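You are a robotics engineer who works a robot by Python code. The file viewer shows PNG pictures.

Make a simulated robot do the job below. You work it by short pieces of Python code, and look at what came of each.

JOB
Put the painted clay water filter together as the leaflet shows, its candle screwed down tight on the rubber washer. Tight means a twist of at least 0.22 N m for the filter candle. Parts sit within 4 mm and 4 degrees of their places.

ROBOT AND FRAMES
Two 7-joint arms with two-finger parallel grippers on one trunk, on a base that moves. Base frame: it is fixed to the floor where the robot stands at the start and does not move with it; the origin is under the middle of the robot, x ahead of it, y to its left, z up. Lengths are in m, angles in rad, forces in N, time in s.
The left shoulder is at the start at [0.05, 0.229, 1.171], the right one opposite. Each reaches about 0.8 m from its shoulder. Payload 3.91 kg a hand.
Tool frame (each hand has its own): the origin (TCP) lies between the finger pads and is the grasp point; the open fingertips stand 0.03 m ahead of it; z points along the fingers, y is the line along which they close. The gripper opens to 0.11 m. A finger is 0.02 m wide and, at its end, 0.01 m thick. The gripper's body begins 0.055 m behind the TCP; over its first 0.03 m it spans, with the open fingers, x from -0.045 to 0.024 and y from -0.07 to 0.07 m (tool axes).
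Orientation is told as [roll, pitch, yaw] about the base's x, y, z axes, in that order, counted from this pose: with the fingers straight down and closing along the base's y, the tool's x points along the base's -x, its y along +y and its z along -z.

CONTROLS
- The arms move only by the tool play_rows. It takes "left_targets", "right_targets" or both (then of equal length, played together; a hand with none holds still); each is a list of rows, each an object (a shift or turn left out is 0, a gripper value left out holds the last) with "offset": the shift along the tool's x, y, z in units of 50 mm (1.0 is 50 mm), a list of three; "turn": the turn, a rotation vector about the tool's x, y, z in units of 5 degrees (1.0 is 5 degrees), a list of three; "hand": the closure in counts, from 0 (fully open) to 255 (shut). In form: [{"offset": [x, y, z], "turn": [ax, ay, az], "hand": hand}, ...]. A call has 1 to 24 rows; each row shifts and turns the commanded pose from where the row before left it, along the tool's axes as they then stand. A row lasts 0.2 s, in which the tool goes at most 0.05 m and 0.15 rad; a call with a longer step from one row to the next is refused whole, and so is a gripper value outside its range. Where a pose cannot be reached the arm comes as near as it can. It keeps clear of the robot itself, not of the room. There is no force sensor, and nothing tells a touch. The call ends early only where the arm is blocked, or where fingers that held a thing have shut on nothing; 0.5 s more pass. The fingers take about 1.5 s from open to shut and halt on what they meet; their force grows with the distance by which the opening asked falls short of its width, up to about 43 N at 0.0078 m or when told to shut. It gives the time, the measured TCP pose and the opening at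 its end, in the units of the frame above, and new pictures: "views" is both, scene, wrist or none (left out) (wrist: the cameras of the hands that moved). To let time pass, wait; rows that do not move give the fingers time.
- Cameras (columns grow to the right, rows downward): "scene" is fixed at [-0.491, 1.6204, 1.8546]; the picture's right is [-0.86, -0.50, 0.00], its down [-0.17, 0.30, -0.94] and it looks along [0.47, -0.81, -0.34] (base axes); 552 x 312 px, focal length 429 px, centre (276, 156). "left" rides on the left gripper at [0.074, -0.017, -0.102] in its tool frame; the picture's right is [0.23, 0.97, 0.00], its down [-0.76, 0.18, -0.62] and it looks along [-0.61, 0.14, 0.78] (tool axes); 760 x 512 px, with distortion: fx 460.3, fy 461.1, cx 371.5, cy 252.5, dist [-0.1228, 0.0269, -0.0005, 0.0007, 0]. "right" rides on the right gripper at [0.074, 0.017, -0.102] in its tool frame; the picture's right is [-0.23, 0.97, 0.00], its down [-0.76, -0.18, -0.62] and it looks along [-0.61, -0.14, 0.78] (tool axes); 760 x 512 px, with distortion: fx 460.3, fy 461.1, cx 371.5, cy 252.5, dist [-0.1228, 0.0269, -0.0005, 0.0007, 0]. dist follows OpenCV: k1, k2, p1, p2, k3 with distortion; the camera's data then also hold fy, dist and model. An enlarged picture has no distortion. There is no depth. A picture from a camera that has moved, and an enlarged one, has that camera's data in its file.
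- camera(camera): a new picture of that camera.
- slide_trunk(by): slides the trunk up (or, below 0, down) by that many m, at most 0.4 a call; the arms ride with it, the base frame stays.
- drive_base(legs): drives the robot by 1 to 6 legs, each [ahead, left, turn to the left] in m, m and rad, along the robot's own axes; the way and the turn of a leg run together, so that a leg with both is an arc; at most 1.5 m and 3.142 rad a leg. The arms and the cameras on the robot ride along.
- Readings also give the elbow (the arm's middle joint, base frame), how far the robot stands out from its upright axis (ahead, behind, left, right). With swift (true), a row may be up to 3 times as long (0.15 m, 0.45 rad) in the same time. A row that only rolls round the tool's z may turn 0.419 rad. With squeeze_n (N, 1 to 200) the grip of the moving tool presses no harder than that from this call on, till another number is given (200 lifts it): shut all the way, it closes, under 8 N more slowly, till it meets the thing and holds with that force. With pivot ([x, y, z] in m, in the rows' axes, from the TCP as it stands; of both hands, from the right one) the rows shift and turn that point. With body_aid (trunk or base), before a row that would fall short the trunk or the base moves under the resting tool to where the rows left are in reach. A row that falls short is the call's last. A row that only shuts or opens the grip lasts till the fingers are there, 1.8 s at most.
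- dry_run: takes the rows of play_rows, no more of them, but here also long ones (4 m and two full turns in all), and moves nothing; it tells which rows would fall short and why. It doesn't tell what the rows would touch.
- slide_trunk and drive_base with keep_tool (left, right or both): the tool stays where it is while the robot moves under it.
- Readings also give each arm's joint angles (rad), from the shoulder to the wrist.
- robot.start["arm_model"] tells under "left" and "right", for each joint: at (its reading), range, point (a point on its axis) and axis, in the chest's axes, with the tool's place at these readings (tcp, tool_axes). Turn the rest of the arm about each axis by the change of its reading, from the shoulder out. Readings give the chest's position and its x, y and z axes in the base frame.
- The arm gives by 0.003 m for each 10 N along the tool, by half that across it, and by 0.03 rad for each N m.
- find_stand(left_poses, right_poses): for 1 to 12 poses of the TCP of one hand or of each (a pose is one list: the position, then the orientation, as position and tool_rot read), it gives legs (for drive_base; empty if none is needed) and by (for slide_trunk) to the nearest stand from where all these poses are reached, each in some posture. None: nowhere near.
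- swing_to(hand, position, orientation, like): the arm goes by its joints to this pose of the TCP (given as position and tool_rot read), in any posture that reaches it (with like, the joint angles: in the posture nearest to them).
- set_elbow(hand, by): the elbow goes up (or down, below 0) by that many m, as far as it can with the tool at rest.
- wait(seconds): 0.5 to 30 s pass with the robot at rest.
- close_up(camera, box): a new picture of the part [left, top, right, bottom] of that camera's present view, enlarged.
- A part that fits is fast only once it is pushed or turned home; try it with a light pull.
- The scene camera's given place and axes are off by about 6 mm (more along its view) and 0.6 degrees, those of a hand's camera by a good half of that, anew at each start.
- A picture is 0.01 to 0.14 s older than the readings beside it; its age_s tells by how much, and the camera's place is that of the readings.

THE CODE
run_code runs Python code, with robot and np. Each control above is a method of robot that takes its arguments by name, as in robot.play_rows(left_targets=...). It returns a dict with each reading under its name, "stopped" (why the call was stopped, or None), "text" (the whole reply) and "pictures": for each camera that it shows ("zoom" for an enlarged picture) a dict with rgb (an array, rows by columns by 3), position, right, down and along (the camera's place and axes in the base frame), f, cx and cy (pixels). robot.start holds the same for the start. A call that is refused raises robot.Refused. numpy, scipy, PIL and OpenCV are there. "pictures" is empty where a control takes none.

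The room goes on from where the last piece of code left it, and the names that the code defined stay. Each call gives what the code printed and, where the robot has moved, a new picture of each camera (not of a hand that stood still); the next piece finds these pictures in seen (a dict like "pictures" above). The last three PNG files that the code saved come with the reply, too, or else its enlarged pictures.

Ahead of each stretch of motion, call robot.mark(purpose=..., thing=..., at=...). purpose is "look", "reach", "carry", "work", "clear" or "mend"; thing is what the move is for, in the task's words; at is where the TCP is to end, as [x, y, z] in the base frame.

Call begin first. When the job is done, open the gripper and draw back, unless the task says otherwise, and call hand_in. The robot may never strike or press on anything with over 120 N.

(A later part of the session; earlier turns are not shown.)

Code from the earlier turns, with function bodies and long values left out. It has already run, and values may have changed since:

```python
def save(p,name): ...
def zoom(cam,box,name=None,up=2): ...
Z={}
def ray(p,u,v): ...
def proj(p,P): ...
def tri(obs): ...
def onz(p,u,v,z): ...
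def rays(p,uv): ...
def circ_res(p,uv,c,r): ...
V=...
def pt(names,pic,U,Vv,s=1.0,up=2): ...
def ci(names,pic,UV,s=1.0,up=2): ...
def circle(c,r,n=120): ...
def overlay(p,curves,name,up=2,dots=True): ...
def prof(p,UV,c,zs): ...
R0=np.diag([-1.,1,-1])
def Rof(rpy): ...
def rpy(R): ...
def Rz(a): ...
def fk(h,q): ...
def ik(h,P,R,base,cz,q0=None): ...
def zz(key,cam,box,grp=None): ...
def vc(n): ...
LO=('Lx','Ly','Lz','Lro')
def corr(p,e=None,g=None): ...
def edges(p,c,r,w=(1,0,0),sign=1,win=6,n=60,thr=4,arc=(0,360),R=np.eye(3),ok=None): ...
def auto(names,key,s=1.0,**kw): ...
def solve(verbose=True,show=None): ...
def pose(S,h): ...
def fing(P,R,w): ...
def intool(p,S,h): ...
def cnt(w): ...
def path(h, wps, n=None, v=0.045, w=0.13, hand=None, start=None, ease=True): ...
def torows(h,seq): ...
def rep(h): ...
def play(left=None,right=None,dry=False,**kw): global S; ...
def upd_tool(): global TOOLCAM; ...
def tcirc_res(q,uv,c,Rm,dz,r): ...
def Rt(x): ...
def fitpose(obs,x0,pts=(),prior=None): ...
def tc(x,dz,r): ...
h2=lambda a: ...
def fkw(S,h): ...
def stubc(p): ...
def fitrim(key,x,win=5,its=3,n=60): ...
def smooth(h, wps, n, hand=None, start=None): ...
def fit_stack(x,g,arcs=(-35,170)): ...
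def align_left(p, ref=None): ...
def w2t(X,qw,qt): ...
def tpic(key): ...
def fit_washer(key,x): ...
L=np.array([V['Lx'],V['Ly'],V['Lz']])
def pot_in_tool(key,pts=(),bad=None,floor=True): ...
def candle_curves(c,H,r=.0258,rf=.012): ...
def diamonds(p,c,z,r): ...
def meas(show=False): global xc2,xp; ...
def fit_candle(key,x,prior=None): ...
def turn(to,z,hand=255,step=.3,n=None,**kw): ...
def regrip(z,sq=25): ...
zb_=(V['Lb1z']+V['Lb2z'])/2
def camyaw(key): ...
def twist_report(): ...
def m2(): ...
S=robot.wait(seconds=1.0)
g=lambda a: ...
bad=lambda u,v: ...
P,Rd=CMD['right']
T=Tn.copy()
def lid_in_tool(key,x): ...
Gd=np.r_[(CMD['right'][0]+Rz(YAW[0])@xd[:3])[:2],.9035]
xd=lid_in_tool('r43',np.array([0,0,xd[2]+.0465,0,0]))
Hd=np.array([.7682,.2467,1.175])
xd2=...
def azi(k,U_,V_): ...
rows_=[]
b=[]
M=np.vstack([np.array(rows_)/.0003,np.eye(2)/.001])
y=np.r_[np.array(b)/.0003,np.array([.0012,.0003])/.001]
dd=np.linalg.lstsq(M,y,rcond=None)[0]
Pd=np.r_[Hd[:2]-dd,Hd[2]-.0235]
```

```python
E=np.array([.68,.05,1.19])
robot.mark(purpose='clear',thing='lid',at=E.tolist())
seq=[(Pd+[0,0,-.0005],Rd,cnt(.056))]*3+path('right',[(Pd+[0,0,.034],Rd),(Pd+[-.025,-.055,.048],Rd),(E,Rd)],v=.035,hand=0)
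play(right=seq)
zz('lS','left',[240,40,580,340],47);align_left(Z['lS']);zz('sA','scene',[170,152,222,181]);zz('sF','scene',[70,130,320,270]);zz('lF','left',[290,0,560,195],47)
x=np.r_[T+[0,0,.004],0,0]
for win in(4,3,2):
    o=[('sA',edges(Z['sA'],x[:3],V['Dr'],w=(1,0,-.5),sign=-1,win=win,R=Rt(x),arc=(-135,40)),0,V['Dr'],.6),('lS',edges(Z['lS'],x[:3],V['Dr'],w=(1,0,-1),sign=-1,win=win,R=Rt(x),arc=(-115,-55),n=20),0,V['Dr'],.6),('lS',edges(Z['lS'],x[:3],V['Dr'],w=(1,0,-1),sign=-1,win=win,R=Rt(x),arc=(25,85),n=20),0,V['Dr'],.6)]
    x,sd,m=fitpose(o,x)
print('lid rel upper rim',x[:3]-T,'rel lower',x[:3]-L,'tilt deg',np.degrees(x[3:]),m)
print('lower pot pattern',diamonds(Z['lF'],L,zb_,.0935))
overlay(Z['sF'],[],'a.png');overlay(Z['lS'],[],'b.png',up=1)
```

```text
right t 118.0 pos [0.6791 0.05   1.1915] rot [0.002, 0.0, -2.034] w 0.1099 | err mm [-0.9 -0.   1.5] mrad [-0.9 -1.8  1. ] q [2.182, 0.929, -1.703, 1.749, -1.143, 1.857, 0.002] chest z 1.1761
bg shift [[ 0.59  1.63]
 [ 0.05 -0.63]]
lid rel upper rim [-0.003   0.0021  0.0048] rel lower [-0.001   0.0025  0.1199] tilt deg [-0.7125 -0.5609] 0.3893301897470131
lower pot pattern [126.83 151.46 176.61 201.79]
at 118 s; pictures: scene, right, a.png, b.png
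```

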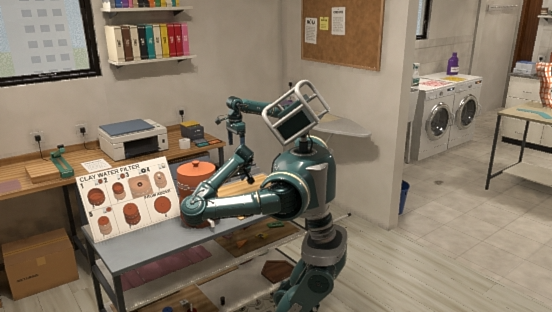

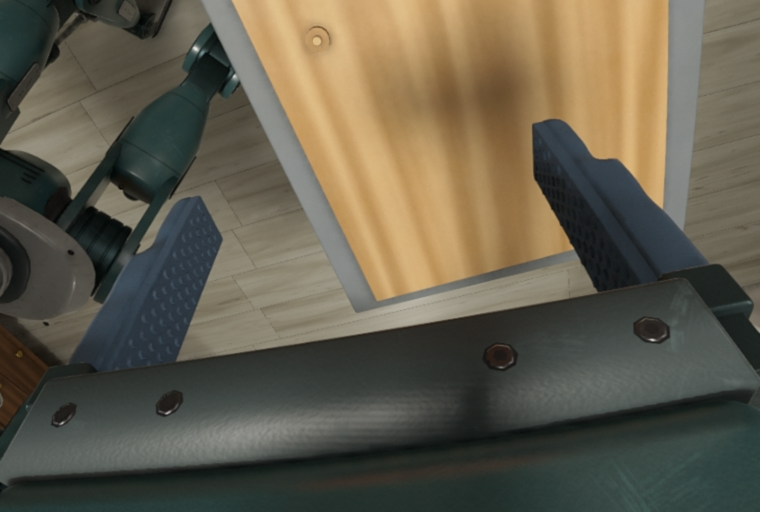

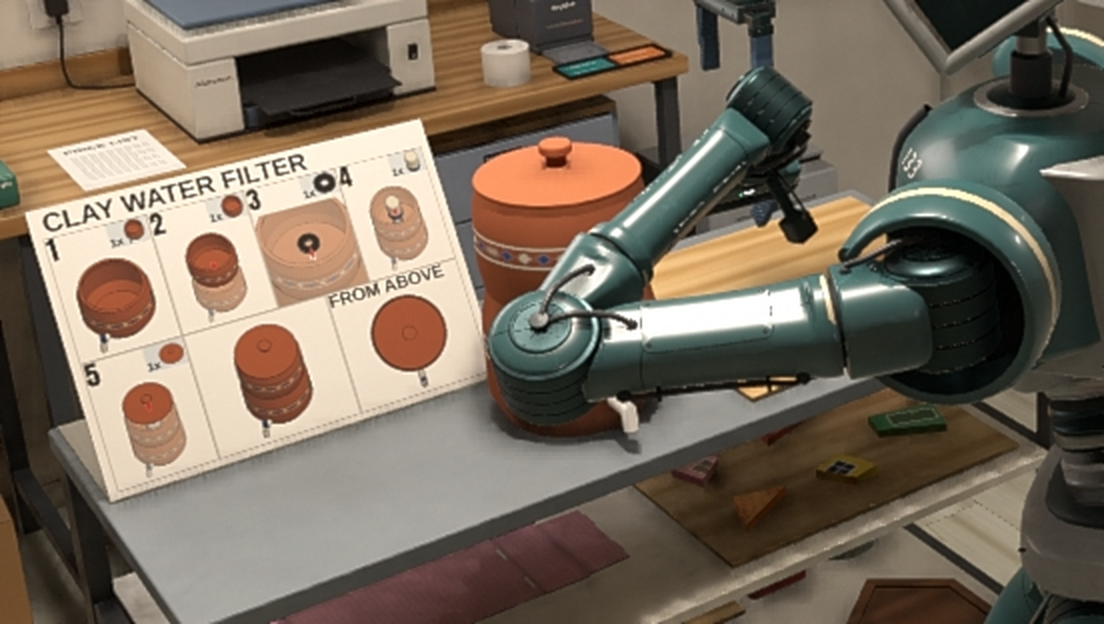

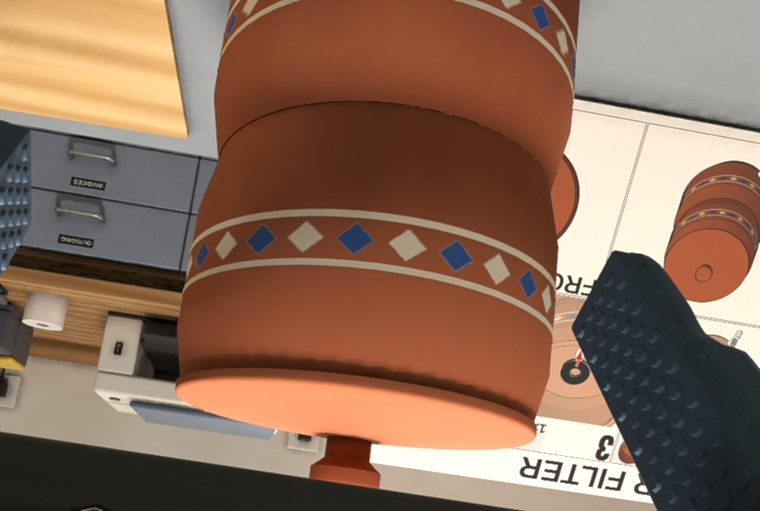

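```python
zz('lA2','left',[275,235,401,305],47);zz('lB2','left',[410,255,536,325],47)
for k,n in(('sA','a.png'),('lA2','b.png'),('lB2','c.png')): overlay(Z[k],[],n)
```

```text
at 118 s; pictures: a.png, b.png, c.png
```

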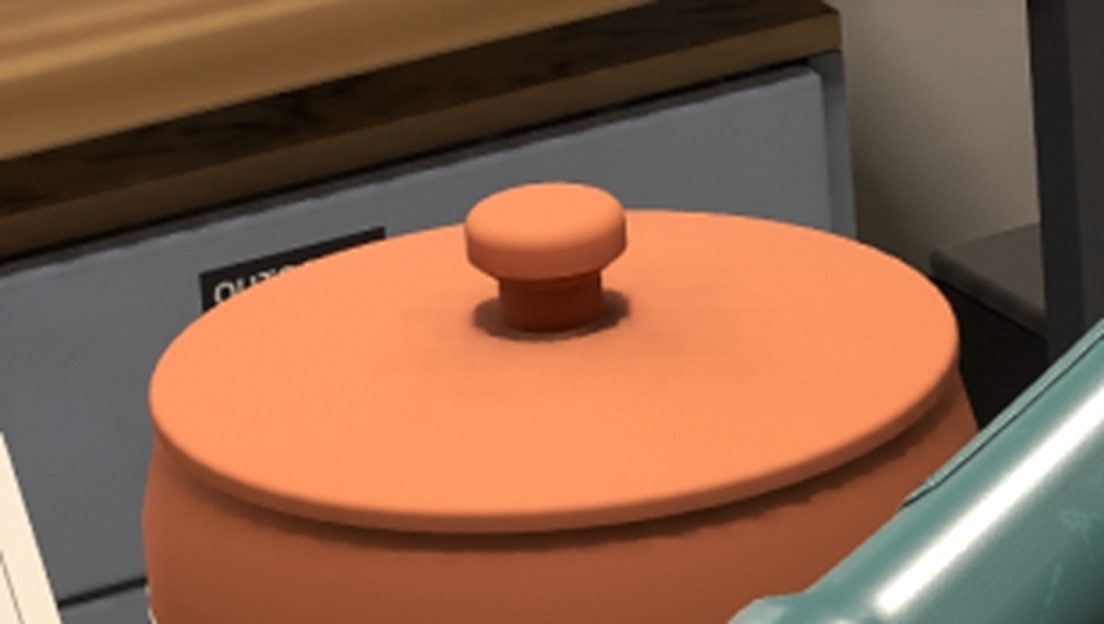

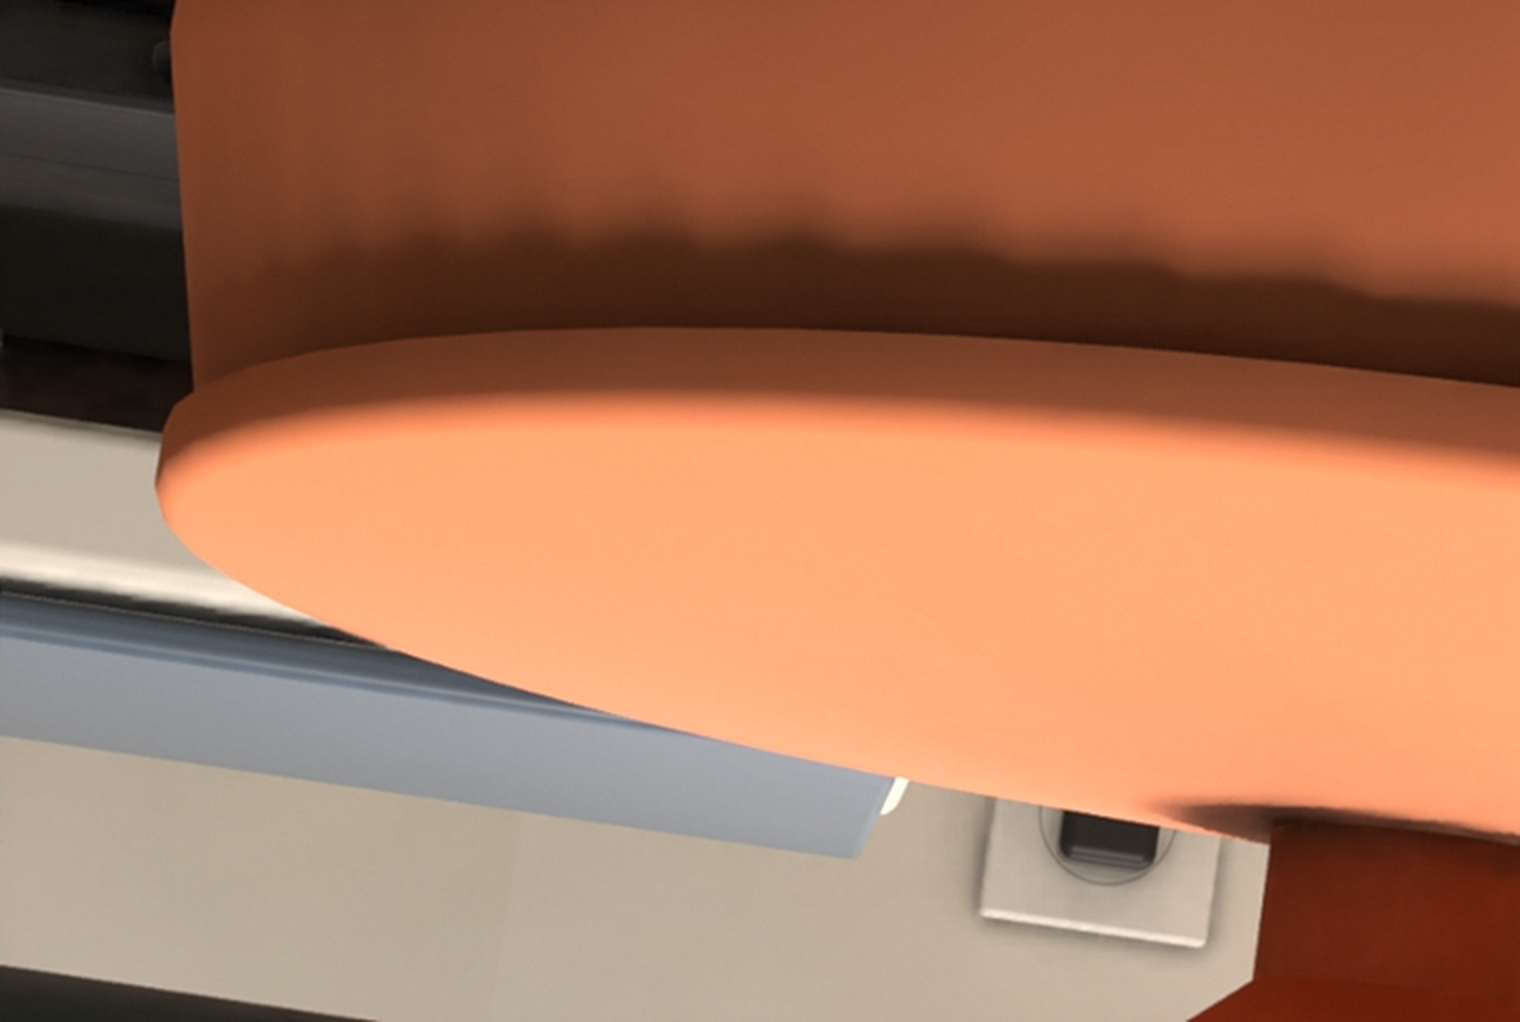

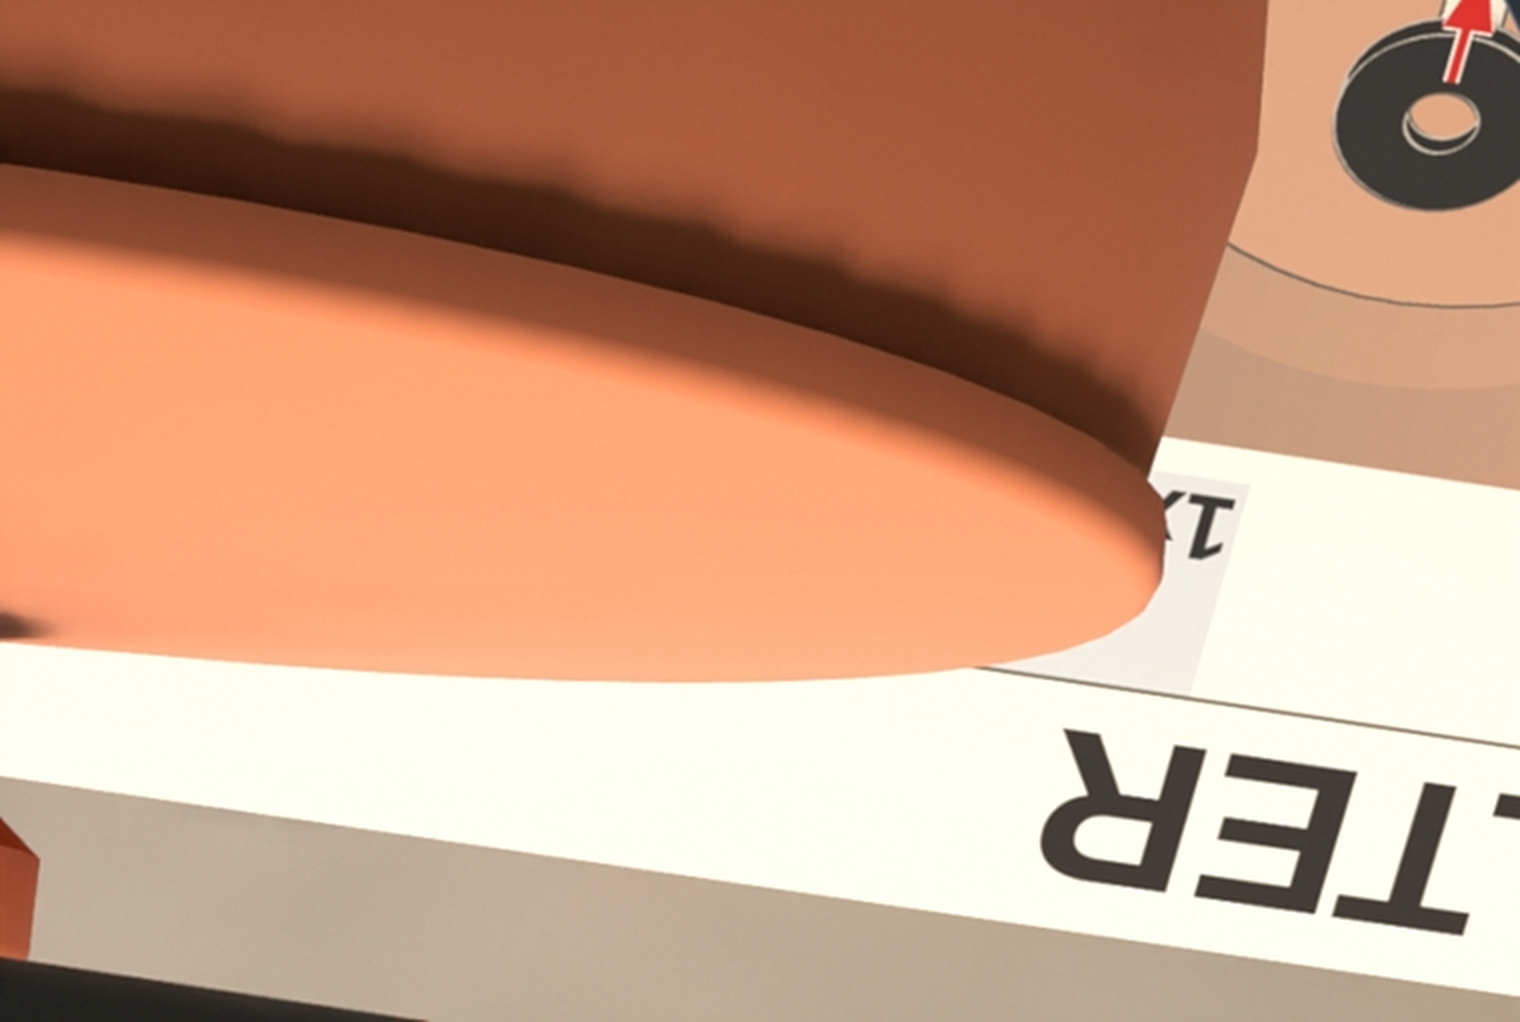

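Request:
hand_in()

```text
Handed in.
```

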